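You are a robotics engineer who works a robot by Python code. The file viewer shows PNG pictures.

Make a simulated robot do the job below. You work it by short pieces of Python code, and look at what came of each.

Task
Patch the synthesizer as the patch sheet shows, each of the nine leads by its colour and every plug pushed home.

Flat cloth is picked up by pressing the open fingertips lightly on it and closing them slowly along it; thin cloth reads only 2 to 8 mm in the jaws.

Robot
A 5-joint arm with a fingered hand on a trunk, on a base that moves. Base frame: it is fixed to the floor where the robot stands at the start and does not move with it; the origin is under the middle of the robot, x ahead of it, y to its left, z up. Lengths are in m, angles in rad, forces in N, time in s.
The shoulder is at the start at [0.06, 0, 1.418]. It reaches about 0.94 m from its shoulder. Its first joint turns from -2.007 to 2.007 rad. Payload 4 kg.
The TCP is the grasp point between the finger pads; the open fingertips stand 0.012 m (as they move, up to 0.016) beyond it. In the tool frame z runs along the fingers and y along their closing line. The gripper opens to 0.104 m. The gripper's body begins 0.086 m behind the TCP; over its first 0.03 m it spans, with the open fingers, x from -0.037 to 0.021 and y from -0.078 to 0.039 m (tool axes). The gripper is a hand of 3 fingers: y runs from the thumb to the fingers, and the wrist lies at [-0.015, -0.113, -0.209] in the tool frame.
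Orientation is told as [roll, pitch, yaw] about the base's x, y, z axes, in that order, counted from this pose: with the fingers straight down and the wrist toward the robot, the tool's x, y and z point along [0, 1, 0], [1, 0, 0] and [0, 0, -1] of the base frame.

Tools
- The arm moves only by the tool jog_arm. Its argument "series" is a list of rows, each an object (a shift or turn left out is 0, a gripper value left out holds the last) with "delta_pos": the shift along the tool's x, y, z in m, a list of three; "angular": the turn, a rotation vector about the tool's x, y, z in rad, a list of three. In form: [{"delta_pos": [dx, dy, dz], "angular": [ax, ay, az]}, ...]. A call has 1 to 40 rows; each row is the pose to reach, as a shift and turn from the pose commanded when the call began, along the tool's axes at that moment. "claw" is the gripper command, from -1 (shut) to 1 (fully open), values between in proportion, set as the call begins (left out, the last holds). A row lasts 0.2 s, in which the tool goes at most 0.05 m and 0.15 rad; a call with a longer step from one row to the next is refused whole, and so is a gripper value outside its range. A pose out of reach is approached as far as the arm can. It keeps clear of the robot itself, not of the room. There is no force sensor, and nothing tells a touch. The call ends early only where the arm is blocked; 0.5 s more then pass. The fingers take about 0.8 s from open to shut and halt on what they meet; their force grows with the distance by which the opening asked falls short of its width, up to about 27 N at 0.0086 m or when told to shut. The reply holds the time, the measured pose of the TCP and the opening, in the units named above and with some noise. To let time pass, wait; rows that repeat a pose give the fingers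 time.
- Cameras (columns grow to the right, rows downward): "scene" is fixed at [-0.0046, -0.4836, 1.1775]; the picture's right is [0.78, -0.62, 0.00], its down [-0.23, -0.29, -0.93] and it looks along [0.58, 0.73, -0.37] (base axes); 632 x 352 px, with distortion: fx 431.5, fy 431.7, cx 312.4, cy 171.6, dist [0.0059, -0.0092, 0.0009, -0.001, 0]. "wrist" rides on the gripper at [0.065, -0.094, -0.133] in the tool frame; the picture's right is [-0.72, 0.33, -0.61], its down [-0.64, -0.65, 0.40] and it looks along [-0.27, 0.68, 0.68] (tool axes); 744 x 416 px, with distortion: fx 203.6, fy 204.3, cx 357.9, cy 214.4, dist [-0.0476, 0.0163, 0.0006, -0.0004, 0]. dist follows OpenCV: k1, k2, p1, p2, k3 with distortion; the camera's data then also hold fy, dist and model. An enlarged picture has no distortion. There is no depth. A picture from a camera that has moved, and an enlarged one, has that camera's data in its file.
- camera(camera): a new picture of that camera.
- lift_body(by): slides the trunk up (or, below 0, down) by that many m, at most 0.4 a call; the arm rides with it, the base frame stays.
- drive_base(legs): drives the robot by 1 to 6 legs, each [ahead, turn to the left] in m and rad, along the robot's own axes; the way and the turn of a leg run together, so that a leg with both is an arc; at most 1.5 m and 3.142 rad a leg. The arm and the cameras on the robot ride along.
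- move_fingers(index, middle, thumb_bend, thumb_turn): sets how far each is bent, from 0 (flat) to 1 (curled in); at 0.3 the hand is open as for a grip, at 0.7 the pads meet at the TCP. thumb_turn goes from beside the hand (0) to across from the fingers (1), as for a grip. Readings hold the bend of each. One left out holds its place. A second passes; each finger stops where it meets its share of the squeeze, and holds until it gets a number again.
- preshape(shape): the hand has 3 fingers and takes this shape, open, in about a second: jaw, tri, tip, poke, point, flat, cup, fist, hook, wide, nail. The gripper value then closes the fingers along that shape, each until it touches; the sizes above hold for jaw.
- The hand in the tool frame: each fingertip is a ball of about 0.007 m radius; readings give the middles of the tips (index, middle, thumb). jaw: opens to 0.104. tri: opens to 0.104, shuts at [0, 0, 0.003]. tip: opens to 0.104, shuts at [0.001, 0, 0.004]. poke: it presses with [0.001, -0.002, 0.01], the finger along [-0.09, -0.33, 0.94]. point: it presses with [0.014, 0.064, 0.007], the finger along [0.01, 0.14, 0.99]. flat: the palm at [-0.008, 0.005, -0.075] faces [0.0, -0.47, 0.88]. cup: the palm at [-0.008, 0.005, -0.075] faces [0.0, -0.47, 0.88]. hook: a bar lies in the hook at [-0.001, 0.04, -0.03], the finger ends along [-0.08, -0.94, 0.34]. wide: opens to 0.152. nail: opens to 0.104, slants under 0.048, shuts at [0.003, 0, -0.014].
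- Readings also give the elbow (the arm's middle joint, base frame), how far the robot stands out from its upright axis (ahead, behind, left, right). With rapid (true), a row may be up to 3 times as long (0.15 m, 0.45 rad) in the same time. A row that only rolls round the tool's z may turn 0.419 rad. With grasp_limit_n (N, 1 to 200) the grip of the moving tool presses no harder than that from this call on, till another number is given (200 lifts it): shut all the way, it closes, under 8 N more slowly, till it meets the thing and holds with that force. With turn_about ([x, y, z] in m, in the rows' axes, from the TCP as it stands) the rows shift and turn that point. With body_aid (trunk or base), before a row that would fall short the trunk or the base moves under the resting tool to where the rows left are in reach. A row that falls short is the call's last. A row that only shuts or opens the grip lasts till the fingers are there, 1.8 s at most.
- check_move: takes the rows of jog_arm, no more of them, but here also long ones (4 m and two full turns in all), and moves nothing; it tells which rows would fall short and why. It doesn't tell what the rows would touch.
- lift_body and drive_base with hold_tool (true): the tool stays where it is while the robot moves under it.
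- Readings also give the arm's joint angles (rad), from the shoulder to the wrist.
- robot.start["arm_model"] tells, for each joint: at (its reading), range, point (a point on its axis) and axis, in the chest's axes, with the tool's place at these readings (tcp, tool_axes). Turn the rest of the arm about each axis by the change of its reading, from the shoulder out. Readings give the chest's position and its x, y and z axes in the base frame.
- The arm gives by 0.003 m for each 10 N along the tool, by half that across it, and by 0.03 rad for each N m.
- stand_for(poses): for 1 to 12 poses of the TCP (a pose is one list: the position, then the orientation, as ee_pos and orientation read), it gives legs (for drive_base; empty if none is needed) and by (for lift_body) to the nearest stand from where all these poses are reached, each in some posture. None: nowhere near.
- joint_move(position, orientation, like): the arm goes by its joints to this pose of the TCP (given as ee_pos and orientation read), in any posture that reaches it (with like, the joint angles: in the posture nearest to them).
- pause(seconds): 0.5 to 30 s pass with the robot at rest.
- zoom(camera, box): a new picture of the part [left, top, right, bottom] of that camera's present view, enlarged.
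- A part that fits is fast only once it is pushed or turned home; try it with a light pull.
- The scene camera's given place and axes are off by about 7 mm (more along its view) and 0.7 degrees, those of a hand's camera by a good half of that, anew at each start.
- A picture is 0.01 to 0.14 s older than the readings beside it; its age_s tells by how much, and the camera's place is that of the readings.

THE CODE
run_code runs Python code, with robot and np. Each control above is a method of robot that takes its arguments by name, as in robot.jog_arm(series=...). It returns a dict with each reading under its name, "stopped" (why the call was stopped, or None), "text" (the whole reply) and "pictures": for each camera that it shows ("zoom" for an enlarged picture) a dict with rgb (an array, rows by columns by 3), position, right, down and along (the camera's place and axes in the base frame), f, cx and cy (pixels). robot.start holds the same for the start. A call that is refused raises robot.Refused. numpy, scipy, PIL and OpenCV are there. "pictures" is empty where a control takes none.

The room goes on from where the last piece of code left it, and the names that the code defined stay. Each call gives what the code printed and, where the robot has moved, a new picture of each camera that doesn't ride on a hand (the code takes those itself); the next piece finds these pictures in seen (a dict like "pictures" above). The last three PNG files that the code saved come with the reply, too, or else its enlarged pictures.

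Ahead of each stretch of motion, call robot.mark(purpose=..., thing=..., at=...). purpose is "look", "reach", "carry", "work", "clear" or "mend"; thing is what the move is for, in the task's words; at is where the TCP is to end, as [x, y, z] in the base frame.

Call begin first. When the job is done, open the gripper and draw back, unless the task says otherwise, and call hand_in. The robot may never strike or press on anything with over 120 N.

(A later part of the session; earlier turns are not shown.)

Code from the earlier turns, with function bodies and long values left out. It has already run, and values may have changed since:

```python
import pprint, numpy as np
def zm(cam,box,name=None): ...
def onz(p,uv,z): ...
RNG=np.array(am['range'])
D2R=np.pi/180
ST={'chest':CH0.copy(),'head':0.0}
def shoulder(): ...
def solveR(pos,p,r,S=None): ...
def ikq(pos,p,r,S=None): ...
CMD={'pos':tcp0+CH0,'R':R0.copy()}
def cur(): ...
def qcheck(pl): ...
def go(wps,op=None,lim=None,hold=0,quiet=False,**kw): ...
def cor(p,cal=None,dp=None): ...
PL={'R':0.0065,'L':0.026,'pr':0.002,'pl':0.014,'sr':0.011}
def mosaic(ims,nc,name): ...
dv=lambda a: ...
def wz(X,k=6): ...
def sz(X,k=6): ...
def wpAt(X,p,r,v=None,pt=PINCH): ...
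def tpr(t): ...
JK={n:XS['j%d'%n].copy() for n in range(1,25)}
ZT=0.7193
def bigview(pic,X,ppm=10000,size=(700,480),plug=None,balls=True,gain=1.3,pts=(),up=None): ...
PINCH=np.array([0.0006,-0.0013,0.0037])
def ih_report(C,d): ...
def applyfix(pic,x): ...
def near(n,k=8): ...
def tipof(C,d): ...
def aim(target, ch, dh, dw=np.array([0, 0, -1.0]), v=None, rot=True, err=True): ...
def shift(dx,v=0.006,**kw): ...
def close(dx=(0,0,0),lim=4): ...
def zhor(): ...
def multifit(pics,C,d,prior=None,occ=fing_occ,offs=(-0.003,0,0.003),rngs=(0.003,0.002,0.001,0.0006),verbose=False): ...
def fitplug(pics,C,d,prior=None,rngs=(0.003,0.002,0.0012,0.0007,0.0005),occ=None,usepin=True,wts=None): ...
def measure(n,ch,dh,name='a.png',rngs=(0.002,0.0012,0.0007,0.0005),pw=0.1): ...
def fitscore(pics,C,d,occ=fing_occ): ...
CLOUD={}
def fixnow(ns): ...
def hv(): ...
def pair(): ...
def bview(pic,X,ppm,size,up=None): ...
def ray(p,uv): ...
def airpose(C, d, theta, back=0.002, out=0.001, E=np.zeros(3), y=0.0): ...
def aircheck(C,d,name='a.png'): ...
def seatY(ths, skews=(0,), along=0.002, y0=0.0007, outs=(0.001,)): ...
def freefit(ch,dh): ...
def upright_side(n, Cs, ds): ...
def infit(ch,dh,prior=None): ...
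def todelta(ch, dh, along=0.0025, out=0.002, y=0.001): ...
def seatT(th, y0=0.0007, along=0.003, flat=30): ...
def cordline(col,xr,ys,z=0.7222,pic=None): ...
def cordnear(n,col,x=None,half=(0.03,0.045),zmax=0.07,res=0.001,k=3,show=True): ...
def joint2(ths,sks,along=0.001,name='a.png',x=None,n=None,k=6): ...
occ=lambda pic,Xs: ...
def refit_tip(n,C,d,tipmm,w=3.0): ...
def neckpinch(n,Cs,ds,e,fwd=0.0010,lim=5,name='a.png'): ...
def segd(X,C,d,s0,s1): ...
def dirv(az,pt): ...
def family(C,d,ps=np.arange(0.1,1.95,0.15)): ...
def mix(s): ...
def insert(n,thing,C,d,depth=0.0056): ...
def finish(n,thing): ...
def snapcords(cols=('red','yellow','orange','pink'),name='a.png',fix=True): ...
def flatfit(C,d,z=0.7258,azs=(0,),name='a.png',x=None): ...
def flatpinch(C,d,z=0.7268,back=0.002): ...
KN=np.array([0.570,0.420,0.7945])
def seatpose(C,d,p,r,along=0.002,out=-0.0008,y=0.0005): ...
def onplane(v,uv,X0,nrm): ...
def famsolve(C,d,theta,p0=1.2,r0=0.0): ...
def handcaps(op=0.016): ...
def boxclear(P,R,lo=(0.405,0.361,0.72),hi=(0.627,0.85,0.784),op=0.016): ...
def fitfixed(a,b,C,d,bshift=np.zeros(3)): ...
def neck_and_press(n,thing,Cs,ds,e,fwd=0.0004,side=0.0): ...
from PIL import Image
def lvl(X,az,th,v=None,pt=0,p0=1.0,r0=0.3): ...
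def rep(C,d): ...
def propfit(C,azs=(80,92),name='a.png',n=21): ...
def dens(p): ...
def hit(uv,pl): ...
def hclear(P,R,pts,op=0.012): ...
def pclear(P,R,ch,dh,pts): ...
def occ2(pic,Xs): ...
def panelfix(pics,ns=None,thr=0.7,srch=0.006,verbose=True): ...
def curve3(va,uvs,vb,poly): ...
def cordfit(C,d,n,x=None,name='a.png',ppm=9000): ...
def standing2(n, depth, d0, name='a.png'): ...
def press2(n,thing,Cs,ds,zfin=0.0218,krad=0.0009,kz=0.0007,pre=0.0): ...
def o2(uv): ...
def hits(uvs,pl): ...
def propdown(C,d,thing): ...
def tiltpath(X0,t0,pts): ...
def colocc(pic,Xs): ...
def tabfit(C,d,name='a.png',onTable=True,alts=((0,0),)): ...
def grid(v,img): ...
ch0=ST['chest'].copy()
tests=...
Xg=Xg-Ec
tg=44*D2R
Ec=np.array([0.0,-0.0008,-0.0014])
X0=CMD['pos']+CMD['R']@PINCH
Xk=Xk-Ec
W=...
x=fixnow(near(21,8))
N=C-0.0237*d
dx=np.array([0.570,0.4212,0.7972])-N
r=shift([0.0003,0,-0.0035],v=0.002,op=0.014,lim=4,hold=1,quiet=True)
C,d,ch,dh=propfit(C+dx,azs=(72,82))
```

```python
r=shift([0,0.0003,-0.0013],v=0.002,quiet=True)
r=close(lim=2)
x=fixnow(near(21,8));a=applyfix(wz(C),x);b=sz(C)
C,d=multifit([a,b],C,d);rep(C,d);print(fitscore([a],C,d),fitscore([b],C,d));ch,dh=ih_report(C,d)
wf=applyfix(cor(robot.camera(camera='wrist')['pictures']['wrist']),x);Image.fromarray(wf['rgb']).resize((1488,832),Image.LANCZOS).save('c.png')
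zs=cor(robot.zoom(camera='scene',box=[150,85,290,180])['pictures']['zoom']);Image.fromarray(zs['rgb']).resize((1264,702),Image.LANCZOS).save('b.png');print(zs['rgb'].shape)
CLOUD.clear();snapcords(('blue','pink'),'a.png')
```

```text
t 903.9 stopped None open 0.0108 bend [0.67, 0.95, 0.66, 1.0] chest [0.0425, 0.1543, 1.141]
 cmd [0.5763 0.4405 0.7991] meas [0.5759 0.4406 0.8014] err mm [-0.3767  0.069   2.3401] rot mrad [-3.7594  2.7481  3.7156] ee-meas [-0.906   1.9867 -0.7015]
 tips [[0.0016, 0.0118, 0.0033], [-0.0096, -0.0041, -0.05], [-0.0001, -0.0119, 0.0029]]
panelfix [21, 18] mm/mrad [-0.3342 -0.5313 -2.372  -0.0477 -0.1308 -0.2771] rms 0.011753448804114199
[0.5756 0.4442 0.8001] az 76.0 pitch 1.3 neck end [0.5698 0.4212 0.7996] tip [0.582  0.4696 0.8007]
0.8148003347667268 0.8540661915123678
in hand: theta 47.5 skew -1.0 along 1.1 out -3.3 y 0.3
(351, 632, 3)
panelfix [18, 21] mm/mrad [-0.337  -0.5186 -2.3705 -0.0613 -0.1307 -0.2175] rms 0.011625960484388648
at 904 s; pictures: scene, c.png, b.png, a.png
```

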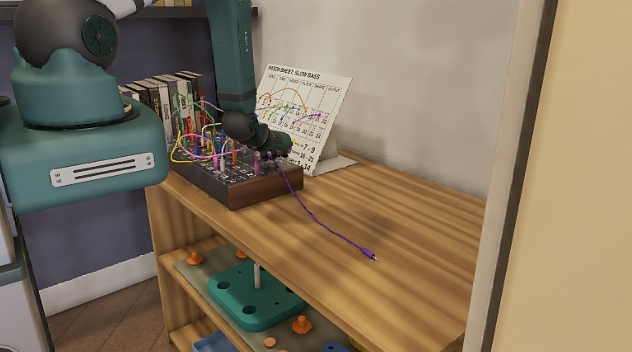

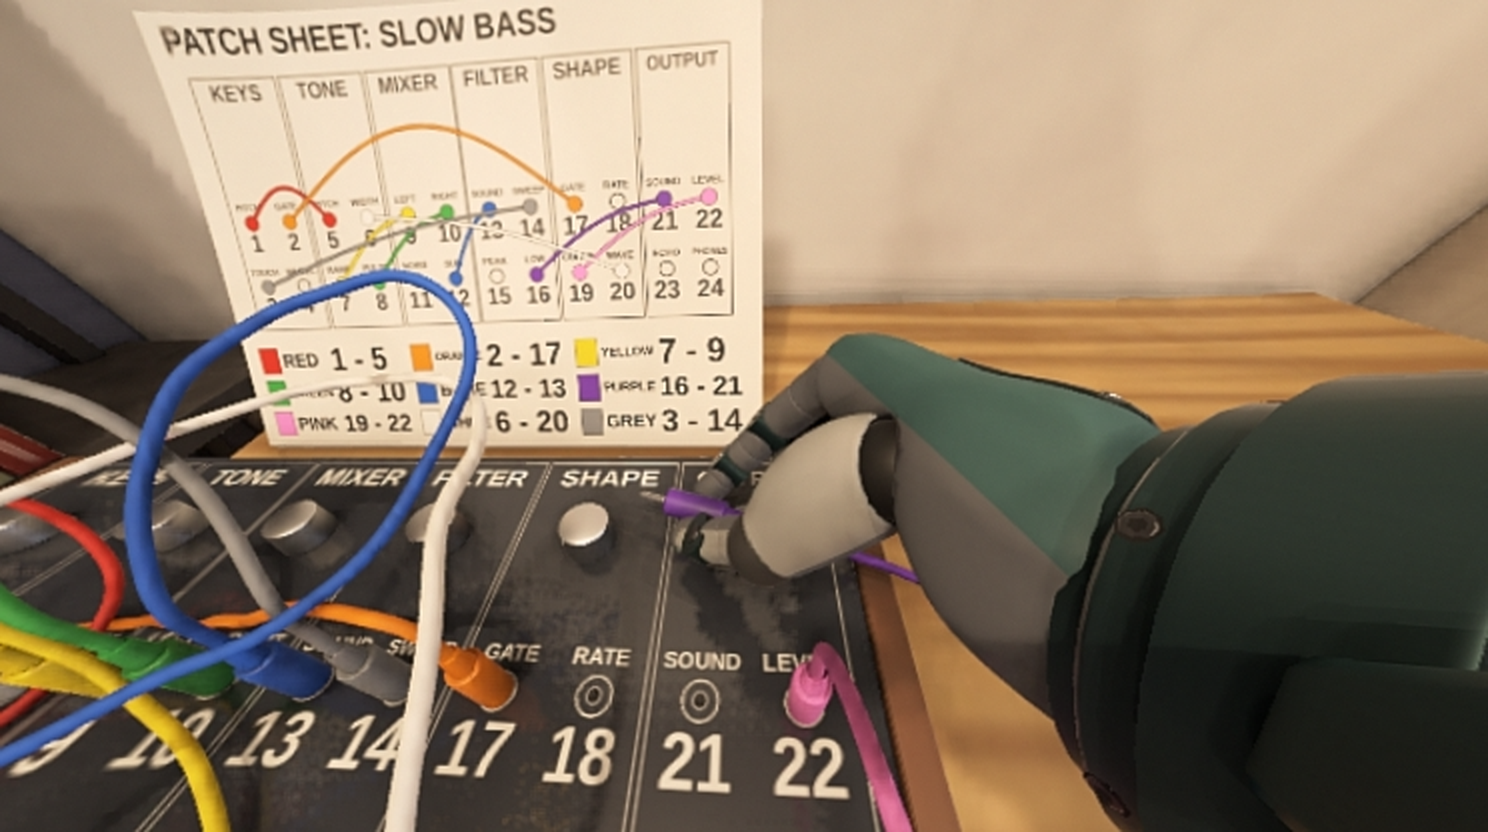

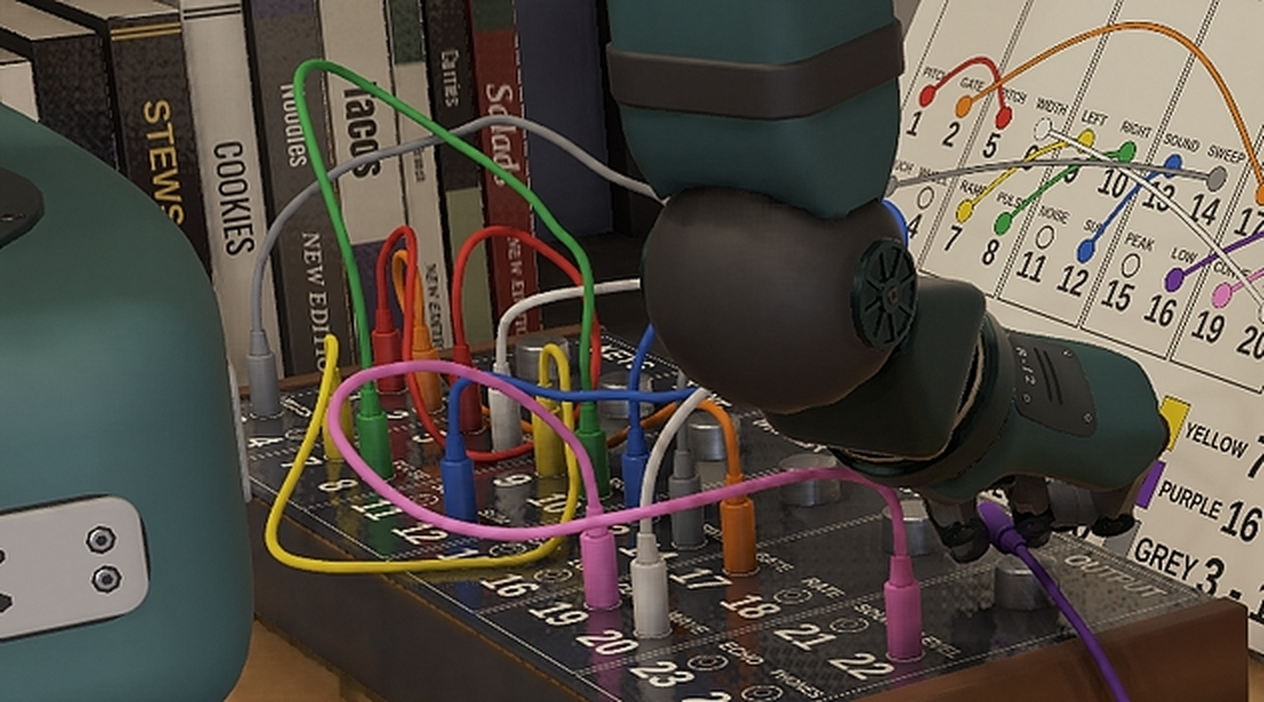

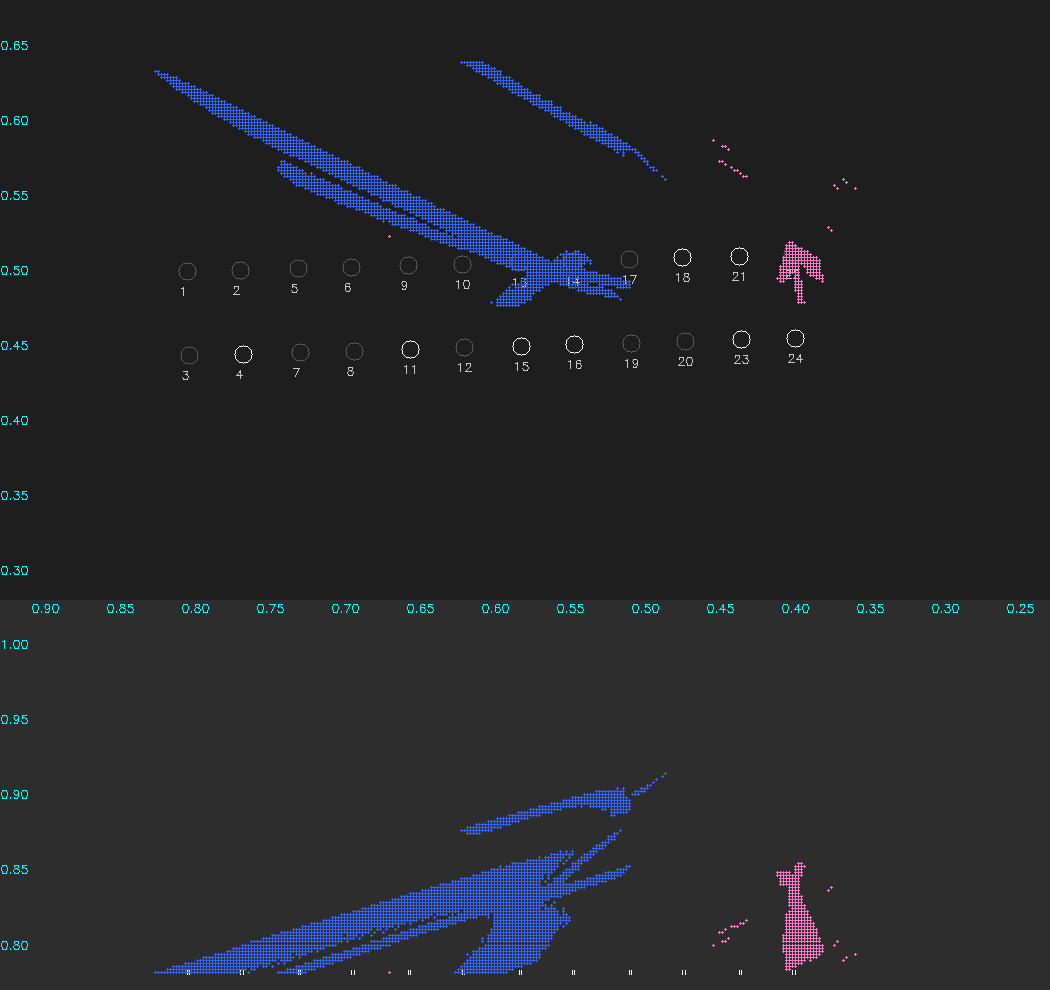

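```python
ST['occcols']=('orange',)
C,d,ch,dh=propfit(C,azs=(72,80))
```

```text
panelfix [21, 18] mm/mrad [-0.3339 -0.5304 -2.3745 -0.0487 -0.1315 -0.2753] rms 0.011786420010798892
[1.67, 1.67, 0.98, 0.76, 0.72, 0.66]
[0.5756 0.4442 0.8   ] az 75.9 pitch 1.1 neck end [0.5699 0.4213 0.7996] tip [0.582  0.4697 0.8005]
in hand: theta 47.3 skew -0.9 along 1.1 out -3.2 y 0.3
at 904 s; pictures: a.png
```

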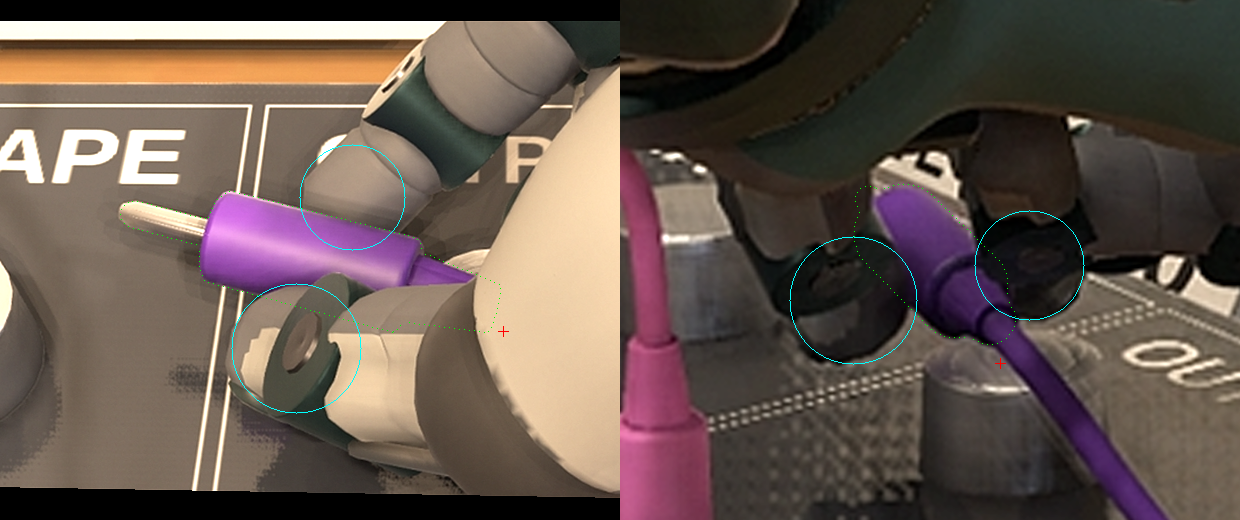

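```python
P_,p_,r_=cur();dx=np.array([0,0.0,0.0011])
r=go([(P_+dx*0.02,p_,r_,0.00002),(P_+dx,p_,r_,0.002)],op=0.014,lim=4,quiet=True)
r=close(lim=2)
C,d,ch,dh=propfit(C,azs=(72,80))
```

```text
t 906.5 stopped None open 0.0064 bend [0.65, 0.95, 0.67, 1.0] chest [0.0425, 0.1543, 1.141]
 cmd [0.5763 0.4405 0.8002] meas [0.5744 0.4414 0.8008] err mm [-1.8413  0.8394  0.644 ] rot mrad [-1.5763  3.1177  4.3282] ee-meas [ 0.1586  1.1163 -0.5054]
 tips [[0.0006, 0.0102, 0.0042], [-0.009, -0.004, -0.0505], [0.0002, -0.0123, 0.0032]]
panelfix [21, 18] mm/mrad [ 1.2085 -1.1146 -1.2659  0.0842  0.0487 -0.1692] rms 0.003527031623404826
[1.66, 1.66, 0.9, 0.89, 0.76, 0.68]
[0.5755 0.4449 0.7992] az 76.8 pitch -2.3 neck end [0.5701 0.4218 0.8002] tip [0.5815 0.4704 0.7981]
in hand: theta 43.8 skew -1.8 along 1.3 out -2.0 y -0.0
at 907 s; pictures: scene, a.png
```

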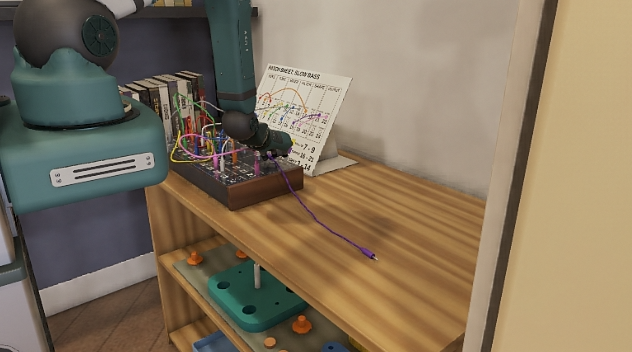

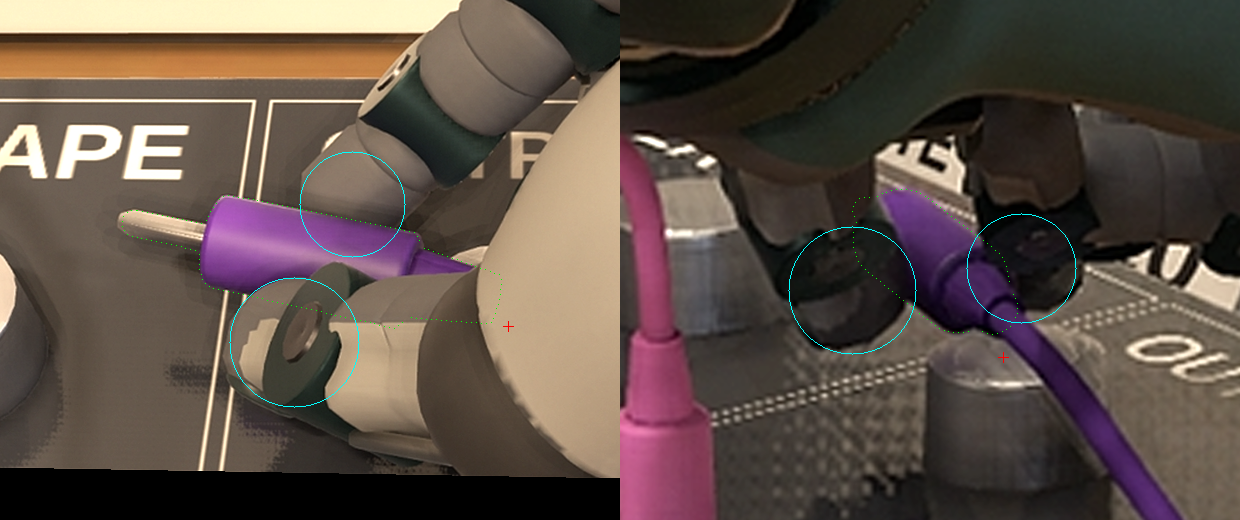

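```python
X0=CMD['pos']+CMD['R']@PINCH
W=tiltpath(X0,44,[(X0+[0,0.001,0.010],44,0.008),([0.573,0.445,0.835],32,0.02),([0.560,0.443,0.862],18,0.02),([0.538,0.443,0.888],3,0.02),([0.505,0.455,0.908],-12,0.022),([0.473,0.485,0.914],-27,0.022),([0.453,0.527,0.905],-41,0.022),([0.449,0.548,0.882],-48,0.018),([0.449,0.549,0.860],-48,0.014)])
robot.mark(purpose='carry',thing='purple lead, left plug to jack 16',at=[float(v) for v in JK[16]+[0,0,0.045]])
r=go(W,op=0,lim=5,v=0.03,w=0.11,rnd=0.7,hold=1,quiet=True);print(r['t'],r['opening'],r['fingertips'])
Image.fromarray(robot.camera(camera='wrist')['pictures']['wrist']['rgb']).resize((1488,832),Image.LANCZOS).save('c.png')
ST['fix0']=np.array([0.0018,-0.0015,-0.0015,0,0,0.]);ST['occcols']=('pink','orange','yellow','blue','white')
x=fixnow(near(16,16))
C,d,ch,dh=joint2([44,54],[-8,2],along=0.0015,x=x,n=16)
z=zm('scene',[140,70,360,230],'b.png')
```

```text
912.4 0.0071 [[0.0006, 0.0101, 0.0038], [-0.0087, -0.0027, -0.0556], [0.0003, -0.0118, 0.003]]
panelfix [18, 11, 23, 21] mm/mrad [ 2.1265 -0.9318 -0.7152 -1.5524 -0.8813  0.9916] rms 0.009213832833723325
scores [1.71, 1.68, 1.55, 1.24] d [-0.1099 -0.0825 -0.9905] in hand: theta 54.4 skew -4.2 along 1.7 out -2.1 y 0.0
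tip-jack [-6.47   -2.2974 52.4692]
at 913 s; pictures: scene, c.png, a.png, b.png
```

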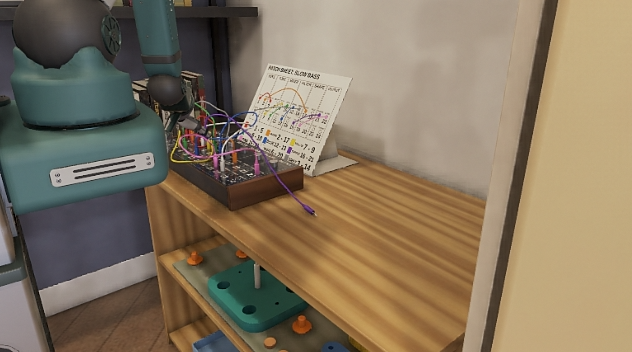

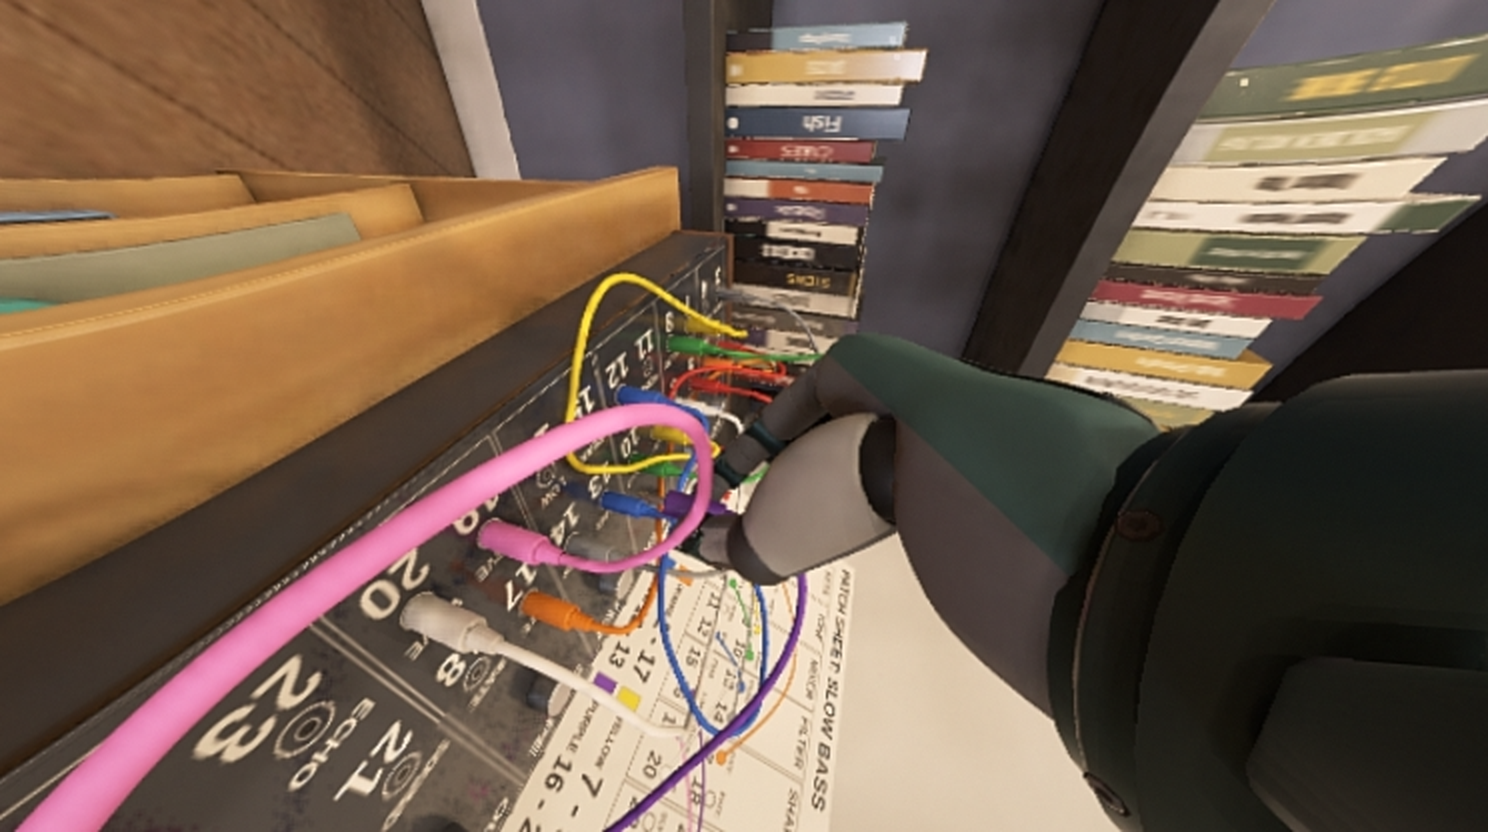

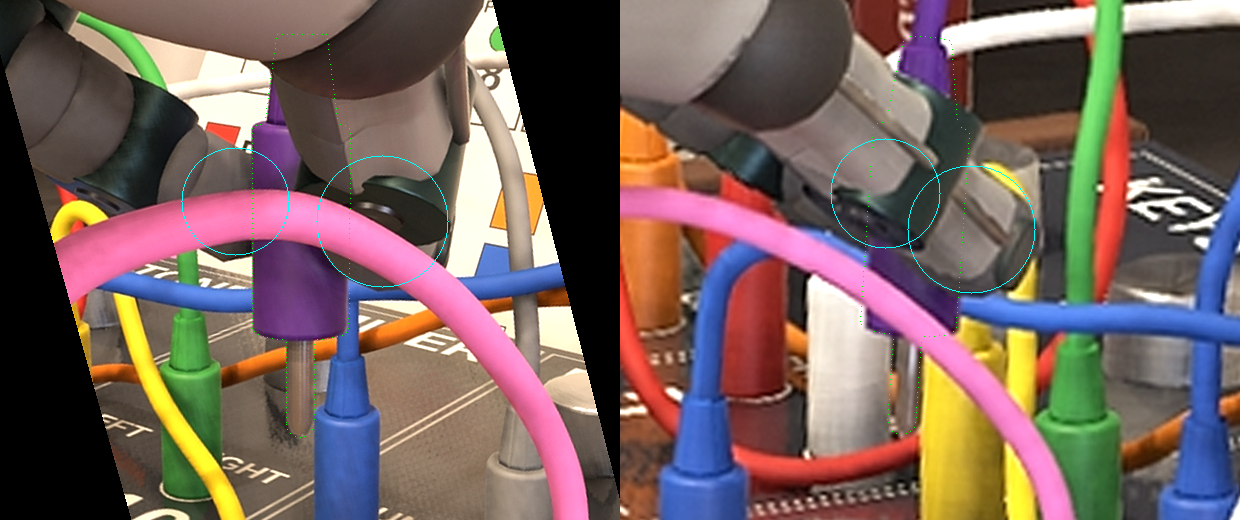

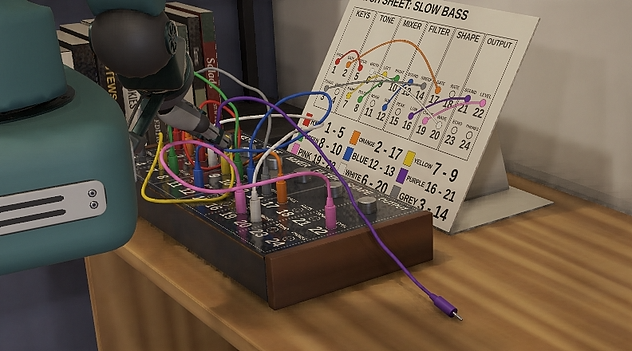

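```python
dw=d*0.3+np.array([0,0,-0.7]);dw/=np.linalg.norm(dw)
W=[aim(JK[16]+[0,0,0.02],ch,dh,dw=dw,v=0.012),aim(JK[16]+[-0.001,0,0.0035],ch,dh,dw=dw,v=0.006)]
robot.mark(purpose='carry',thing='purple lead, left plug to jack 16',at=[float(v) for v in W[-1][0]])
r=go(W,w=0.08,hold=1,rnd=0.6)
C,d,ch,dh=measure(16,ch,dh)
```

```text
t 914.3 stopped None open 0.0071 bend [0.66, 0.99, 0.67, 1.0] chest [0.0425, 0.1543, 1.141]
 cmd [0.4493 0.5495 0.8138] meas [0.4469 0.5493 0.8152] err mm [-2.4068 -0.1834  1.3322] rot mrad [-1.0177  5.4877  3.4737] ee-meas [ 0.4434  0.2764 -0.4762]
 tips [[0.0006, 0.0101, 0.0038], [-0.0087, -0.0027, -0.0556], [0.0003, -0.0118, 0.003]]
panelfix [15, 18, 11] mm/mrad [ 3.1833 -1.48   -0.5173 -0.8937 -0.5765 -0.2746] rms 0.006083098538395483
cands [(1.66, [1.2, -0.4, 3.8]), (1.66, [1.2, -0.4, 3.9]), (1.66, [1.2, -0.4, 3.9]), (1.04, [-2.6, 1.8, 3.9]), (1.03, [-2.8, 1.1, 2.4])]
tip-jack mm [ 1.1752 -0.4106  3.8155] d [ 0.0047 -0.0241 -0.9997] score 0.79 0.87 true-cmd [ 0.7767 -1.7607  0.8287]
in hand: theta 52.4 skew -4.1 along 1.8 out -1.4 y 0.4
at 915 s; pictures: scene, a.png
```

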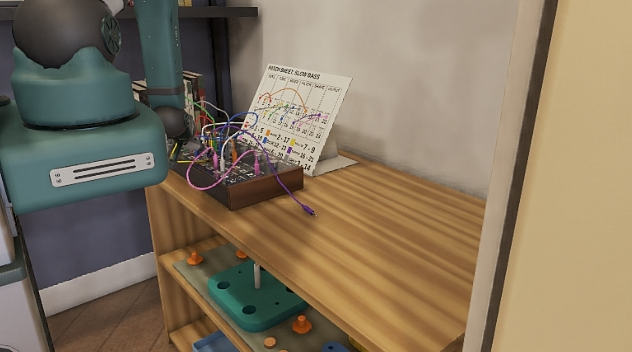

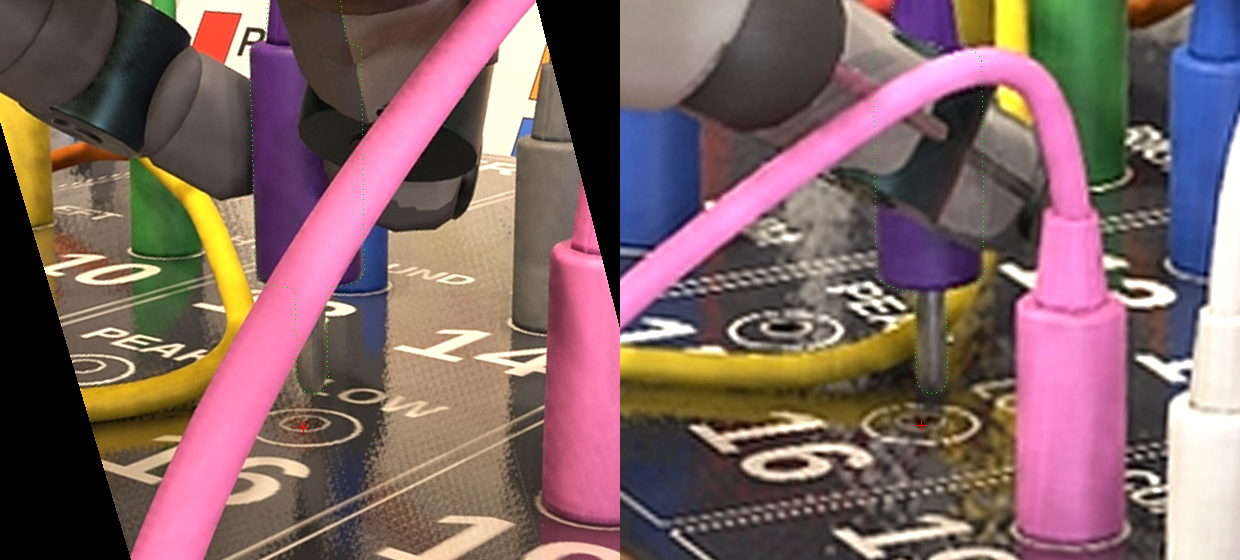

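```python
thing='purple lead, left plug'
Cs,ds,e=insert(16,thing,C,d)
print(e)
```

```text
t 915.9 stopped None open 0.0071 bend [0.66, 0.99, 0.67, 1.0] chest [0.0424, 0.1542, 1.1411]
 cmd [0.4481 0.5499 0.8044] meas [0.4476 0.5493 0.8069] err mm [-0.5007 -0.6102  2.4509] rot mrad [1.906  4.933  2.7709] ee-meas [-1.1876  2.1926 -0.4793]
 tips [[0.0006, 0.0101, 0.0038], [-0.0087, -0.0027, -0.0556], [-0.0017, -0.012, 0.0031]]
panelfix [15, 18, 11] mm/mrad [ 1.8557 -0.4088 -0.1908 -2.2111 -0.7836 -0.4359] rms 0.016891058677188514
cands [(1.81, [-0.017, -0.054]), (1.81, [-0.017, -0.054]), (1.81, [-0.018, -0.055]), (1.81, [-0.017, -0.054]), (1.81, [-0.017, -0.054]), (1.81, [-0.017, -0.054]), (1.81, [-0.017, -0.054])]
gap mm 10.4 lean [-0.0173 -0.0543 -0.9984] C-jack [ 0.3455  1.2566 23.1067]
in hand: theta 53.9 skew -5.8 along 0.7 out -1.5 y 0.3
panelfix [15, 11, 23] mm/mrad [ 2.1548 -1.8449 -0.9971 -2.4237 -0.1297 -0.9661] rms 0.0291032731782292
cands [(1.74, [-0.039, -0.061]), (1.74, [-0.039, -0.061]), (1.74, [-0.04, -0.061]), (1.74, [-0.039, -0.06]), (1.73, [-0.039, -0.061]), (1.73, [-0.039, -0.06]), (1.3, [0.014, 0.067])]
gap mm 10.2 lean [-0.0393 -0.0607 -0.9974] C-jack [ 0.8049  1.3698 22.8592]
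neck err: fwd 1.7 side 0.3 up -0.5
[ 0.0016  0.0005 -0.0005]
at 918 s; pictures: scene, b.png, a.png
```

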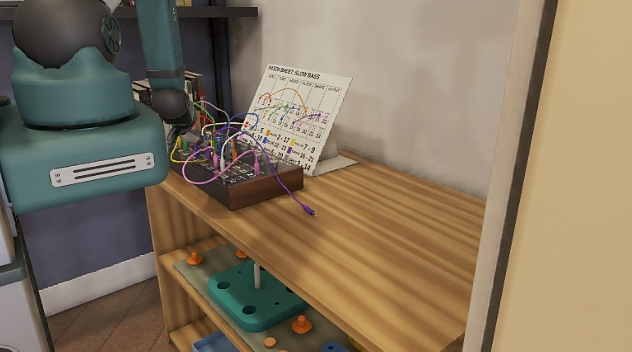

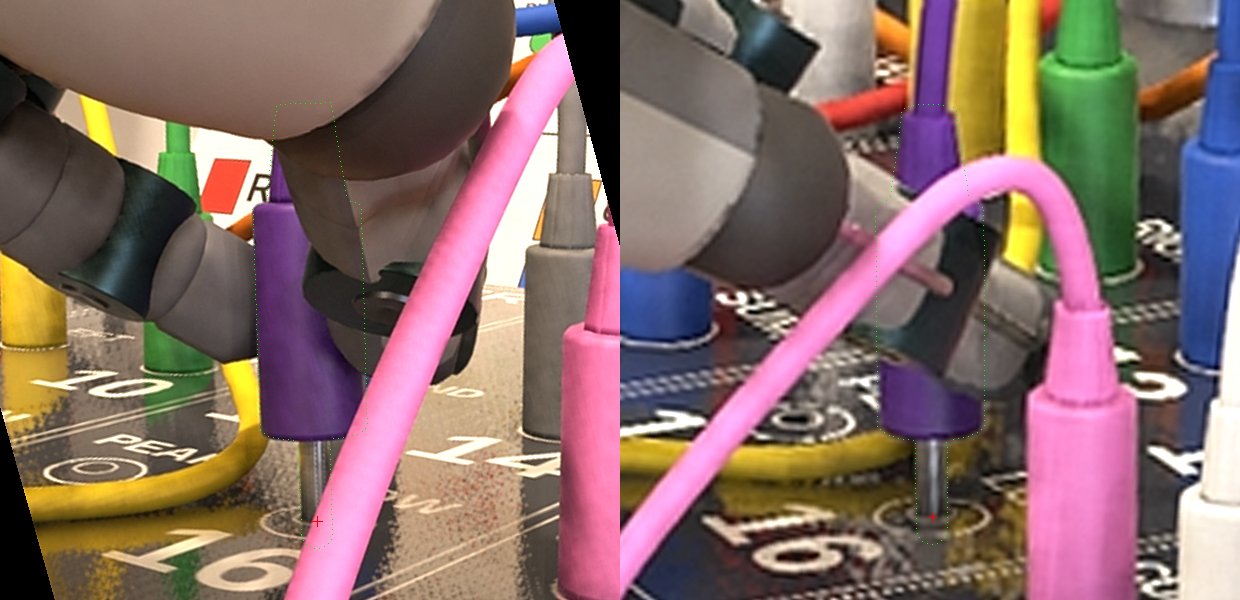

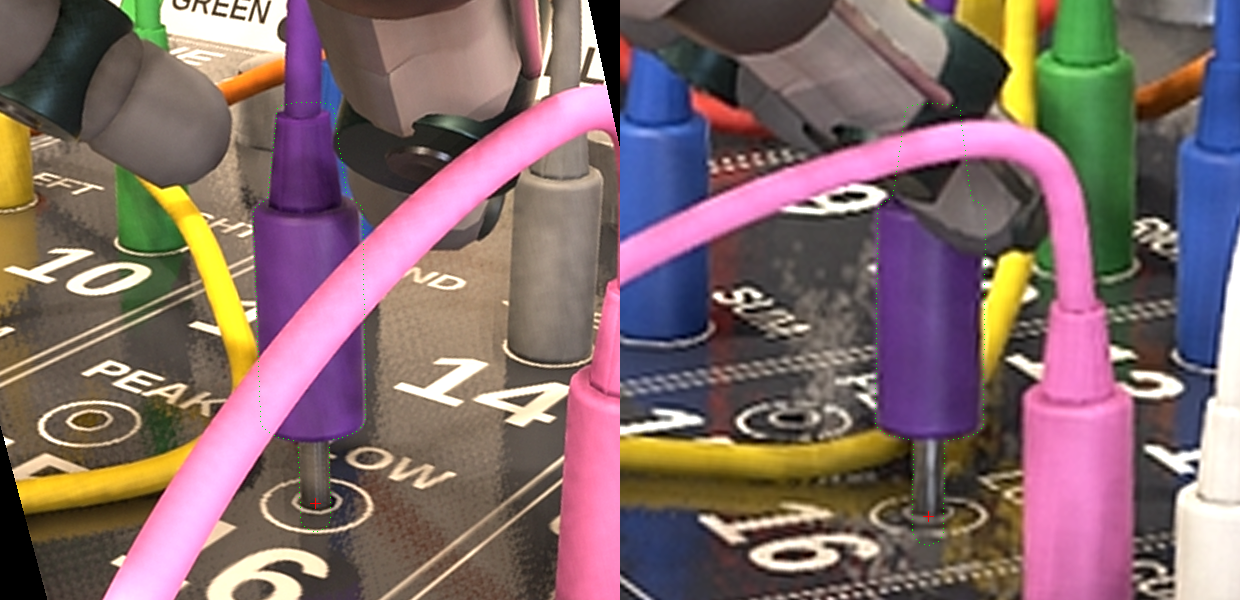

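```python
Cs,ds,e=neck_and_press(16,thing,Cs,ds,e+np.array([0,0,0.0006])-0.0005*ST['R'][:,1],fwd=0.0008,side=0.0009)
```

```text
neck pinch 16.1 [[0.0022, 0.0027, 0.0041], [-0.0093, -0.0033, -0.0523], [0.0001, -0.0134, 0.0042]]
panelfix [15, 11, 23] mm/mrad [ 2.7973 -1.3933 -0.9134 -0.7146 -0.1921 -1.1968] rms 0.01775600402063274
cands [(1.7, [-0.101, -0.036]), (1.7, [-0.1, -0.035]), (1.7, [-0.102, -0.037]), (1.7, [-0.099, -0.035]), (1.7, [-0.102, -0.036]), (1.61, [-0.064, -0.009]), (1.6, [-0.071, -0.014])]
gap mm 10.0 lean [-0.1015 -0.0358 -0.9942] C-jack [ 2.3298  0.7026 22.5808]
neck err: fwd 2.2 side -1.5 up -1.0
CHECK NECK
at 921 s; pictures: scene, b.png
```

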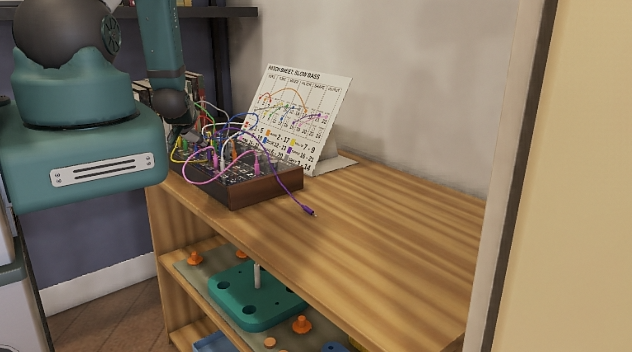

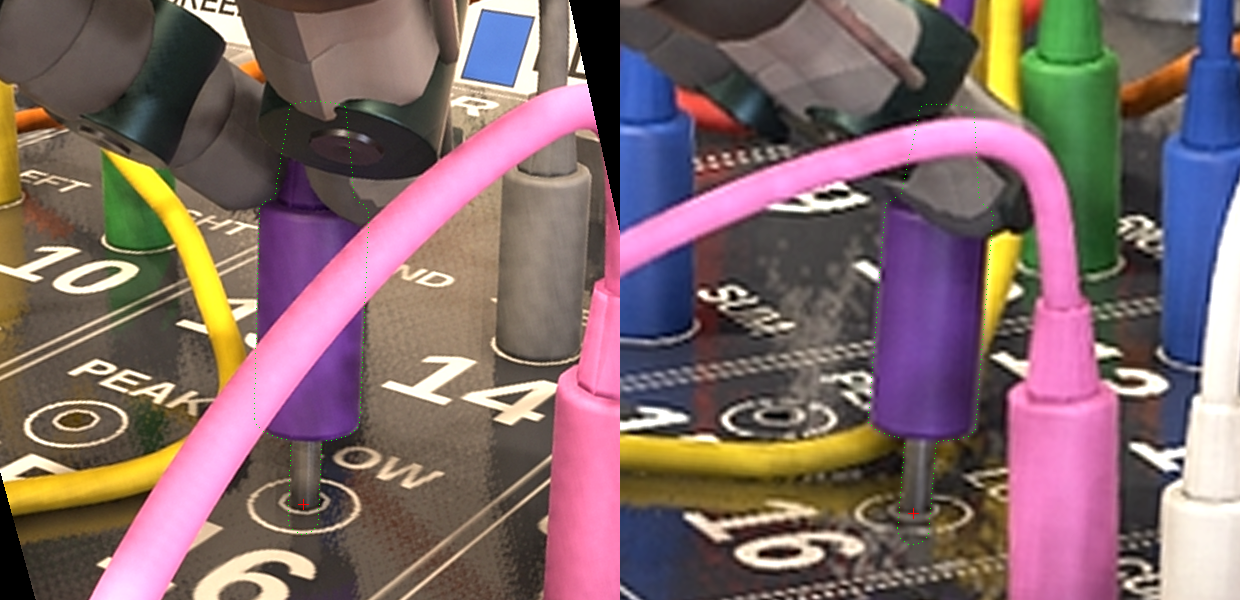

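```python
print(PINCH,e,ST['R'],zhor())
```

```text
[ 0.0006 -0.0013  0.0037] [ 0.0023 -0.0013 -0.001 ] [[-0.7059 -0.085   0.7032]
 [-0.0592  0.9964  0.0611]
 [-0.7059  0.0015 -0.7083]] [0.9962 0.0865 0.    ]
at 921 s; pictures: none, as the robot has not moved
```

```python
r=go([(CMD['pos']+0.0019*zhor()+np.array([0,0,-0.0002]),)+cur()[1:]],v=0.004,ease=False,hold=1,quiet=True,op=0.012,lim=5)
Cs,ds,e=neckpinch(16,Cs,ds,np.zeros(3),fwd=0.0,name='b.png')
```

```text
neck pinch 18.6 [[0.0, 0.0087, 0.0038], [-0.0086, -0.0033, -0.0504], [0.0002, -0.0099, 0.0031]]
panelfix [15, 11, 23] mm/mrad [ 2.3647 -1.1103 -0.4163 -3.2831 -0.1724 -0.4057] rms 0.03009453826289487
cands [(1.75, [-0.078, -0.082]), (1.75, [-0.077, -0.081]), (1.75, [-0.078, -0.081]), (1.75, [-0.078, -0.081]), (1.74, [-0.078, -0.081]), (1.74, [-0.078, -0.081]), (1.28, [-0.012, 0.067])]
gap mm 10.2 lean [-0.0779 -0.0817 -0.9936] C-jack [ 1.7498  1.8181 22.8396]
neck err: fwd -0.9 side 1.2 up 0.5
at 923 s; pictures: scene, b.png
```

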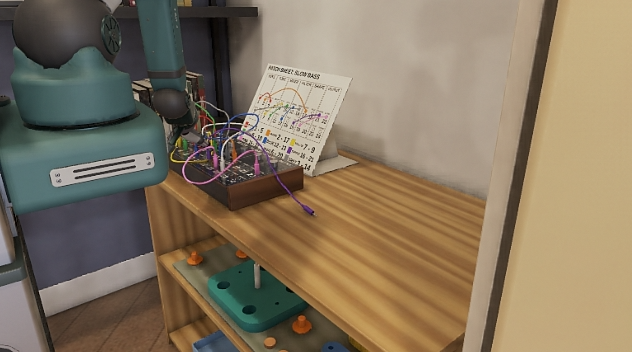

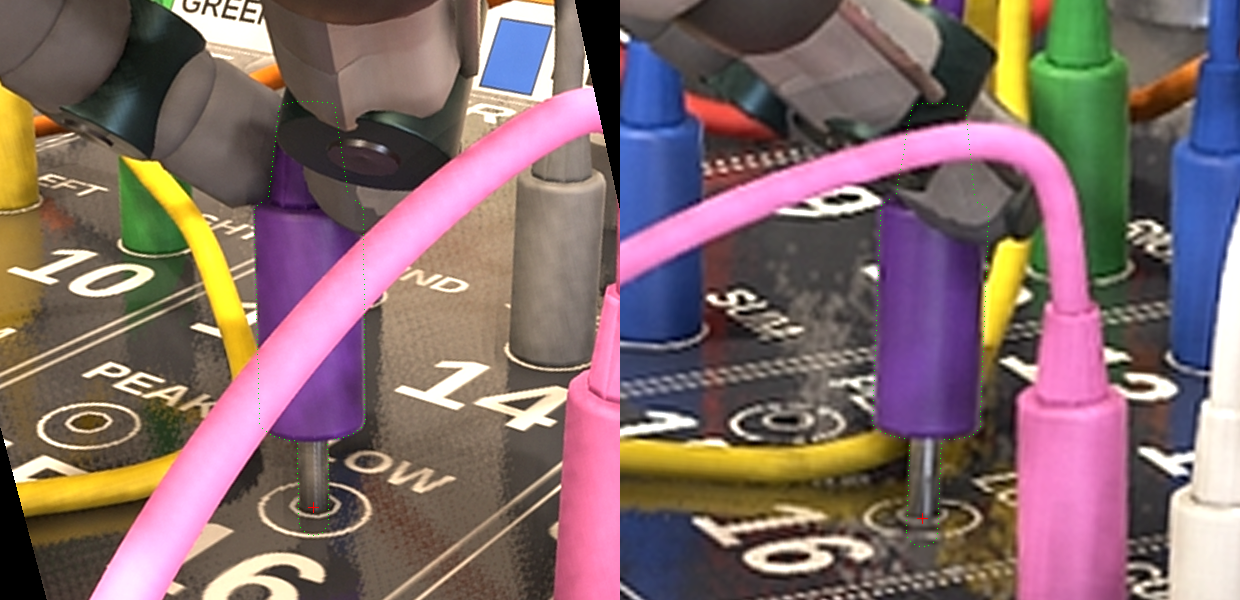

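```python
press2(16,thing,Cs+ST['R'][:,1]*0.0003,ds)
```

```text
None [[0.0, 0.0087, 0.0038], [-0.0084, -0.0032, -0.0587], [-0.0015, -0.0076, 0.0024]]
pinch-jack [ 0.5402 -1.0335 28.63  ] true-cmd [ 1.029  -0.2228  7.3708] chest tilt 0.0008 0.0006
deflection 6.8 pinch height 28.6
pinch-jack [ 0.8384 -1.6757 32.5326] true-cmd [ 1.3492 -0.829   0.4531] chest tilt -0.0001 -0.0004
at 926 s; pictures: scene, a.png
```

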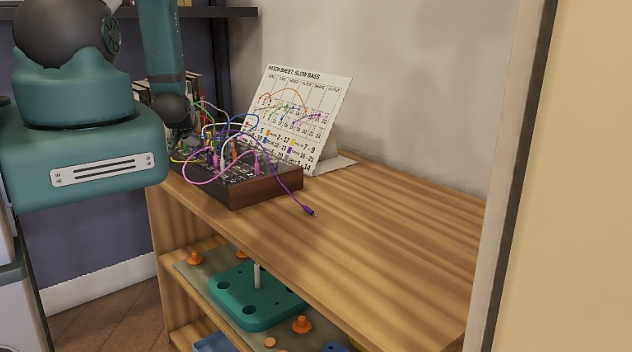

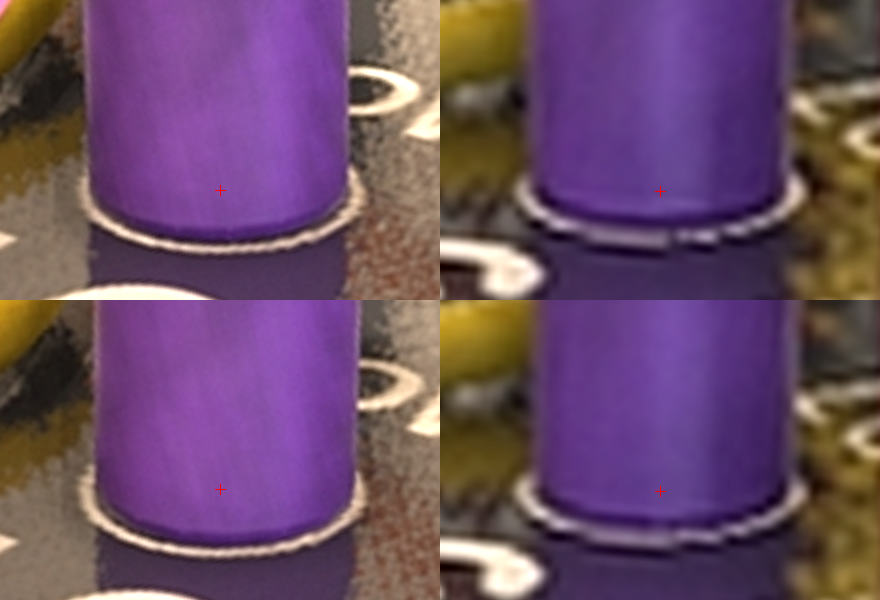

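```python
print(PL,ZT)
b=sz(np.array([0.55,0.26,0.735]));Image.fromarray(b['rgb']).save('a.png')
```

```text
{'R': 0.006, 'L': 0.0254, 'pr': 0.00175, 'pl': 0.0135, 'sr': 0.011} 0.7193
at 926 s; pictures: a.png
```

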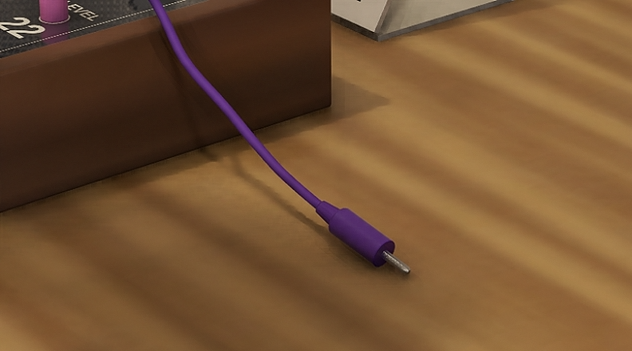

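```python
tipX=onz(b,(409,273),0.7215);print(tipX)
ST['occcols']=()
best=[]
for pt in (-4,-10,-16):
  for az in (-100,-90,-80):
    d0=dirv(az,pt);C0=tipX-d0*(0.0127+0.0135)
    C1,d1=fitplug([b],C0,d0,prior=lambda C,d:[(min(tipof(C,d)[2]-0.00175,(C+d*0.0127)[2]-0.006*np.sqrt(1-d[2]**2))-0.7197)*3e3],rngs=(0.004,0.002,0.001,0.0007))
    best.append((fitscore([b],C1,d1),C1,d1))
best.sort(key=lambda t:-t[0])
for s,C1,d1 in best[:4]: print(round(s,2),end=' ');rep(C1,d1)
CR,dR=best[0][1:]
b2=sz(np.array([0.51,0.42,0.83]),3);b3=sz(np.array([0.52,0.38,0.80]),5)
mosaic([bigview(b,CR,6000,(632,352),plug=(CR,dR),balls=False),b2['rgb'],b3['rgb'],robot.camera(camera='wrist')['pictures']['wrist']['rgb'][32:384,56:688]],2,'a.png')
```

```text
[0.5532 0.215  0.7215]
0.84 [0.5502 0.241  0.7277] az -84.9 pitch -10.9 neck end [0.5481 0.2642 0.7322] tip [0.5525 0.2154 0.7228]
0.84 [0.5502 0.241  0.7277] az -84.9 pitch -10.9 neck end [0.5481 0.2642 0.7322] tip [0.5525 0.2154 0.7228]
0.84 [0.5502 0.241  0.7277] az -84.9 pitch -10.9 neck end [0.5481 0.2642 0.7322] tip [0.5524 0.2154 0.7228]
0.84 [0.5502 0.241  0.7277] az -84.9 pitch -10.9 neck end [0.5481 0.2642 0.7322] tip [0.5524 0.2154 0.7228]
at 926 s; pictures: a.png
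```

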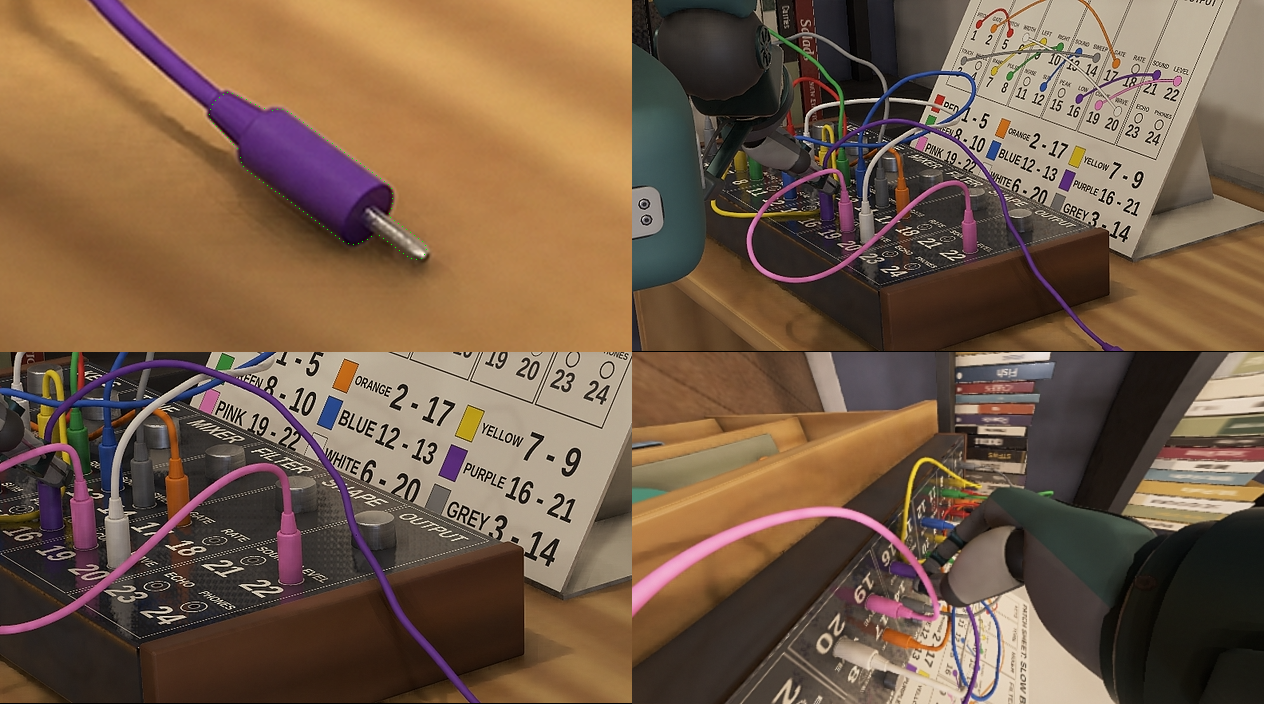

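```python
fam=family(CR,dR,ps=np.arange(0.5,1.5,0.1))
for t in (20,30,36,45,55):
    R_=solveR(JK[21]+[0,0,0.025],*tpr(t*D2R))[0];print(t,np.round(R_[:,2],2),np.round(R_[:,1],2),np.round(tpr(t*D2R),2))
print(cur(),ST['Etab'],shoulder())
```

```text
p 0.50 r 0.17 theta -88 y [0.92 0.   0.4 ] z [ 0.4   0.17 -0.9 ] 
p 0.60 r 0.15 theta -86 y [0.95 0.02 0.31] z [ 0.31  0.14 -0.94] 
p 0.70 r 0.14 theta -85 y [0.98 0.05 0.22] z [ 0.21  0.12 -0.97] 
p 0.80 r 0.12 theta -84 y [0.99 0.07 0.12] z [ 0.12  0.09 -0.99] 
p 0.90 r 0.09 theta -82 y [1.   0.08 0.02] z [ 0.02  0.06 -1.  ] 
p 1.00 r 0.07 theta -81 y [ 0.99  0.1  -0.08] z [-0.08  0.03 -1.  ] 
p 1.10 r 0.05 theta -80 y [ 0.98  0.12 -0.17] z [-0.18  0.   -0.98] 
p 1.20 r 0.03 theta -79 y [ 0.95  0.14 -0.27] z [-0.27 -0.03 -0.96] 
p 1.30 r 0.00 theta -78 y [ 0.92  0.15 -0.37] z [-0.36 -0.06 -0.93] 
p 1.40 r -0.02 theta -78 y [ 0.87  0.17 -0.46] z [-0.45 -0.09 -0.89] 
20 [-0.04  0.34 -0.94] [0.99 0.13 0.  ] [0.85 0.54]
30 [ 0.02  0.5  -0.87] [ 1.   -0.04  0.  ] [0.76 0.76]
36 [ 0.07  0.58 -0.81] [ 0.99 -0.12  0.  ] [0.7  0.88]
45 [ 0.15  0.69 -0.71] [ 0.98 -0.21 -0.  ] [0.6  1.03]
55 [ 0.23  0.78 -0.57] [ 0.96 -0.29  0.  ] [0.48 1.17]
(array([0.4474, 0.5472, 0.8152]), np.float64(0.6000662928506344), np.float64(-1.0278582909416292)) [-0.0005  0.0003 -0.0002] [0.1023 0.1502 1.1406]
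at 926 s; pictures: none, as the robot has not moved
```

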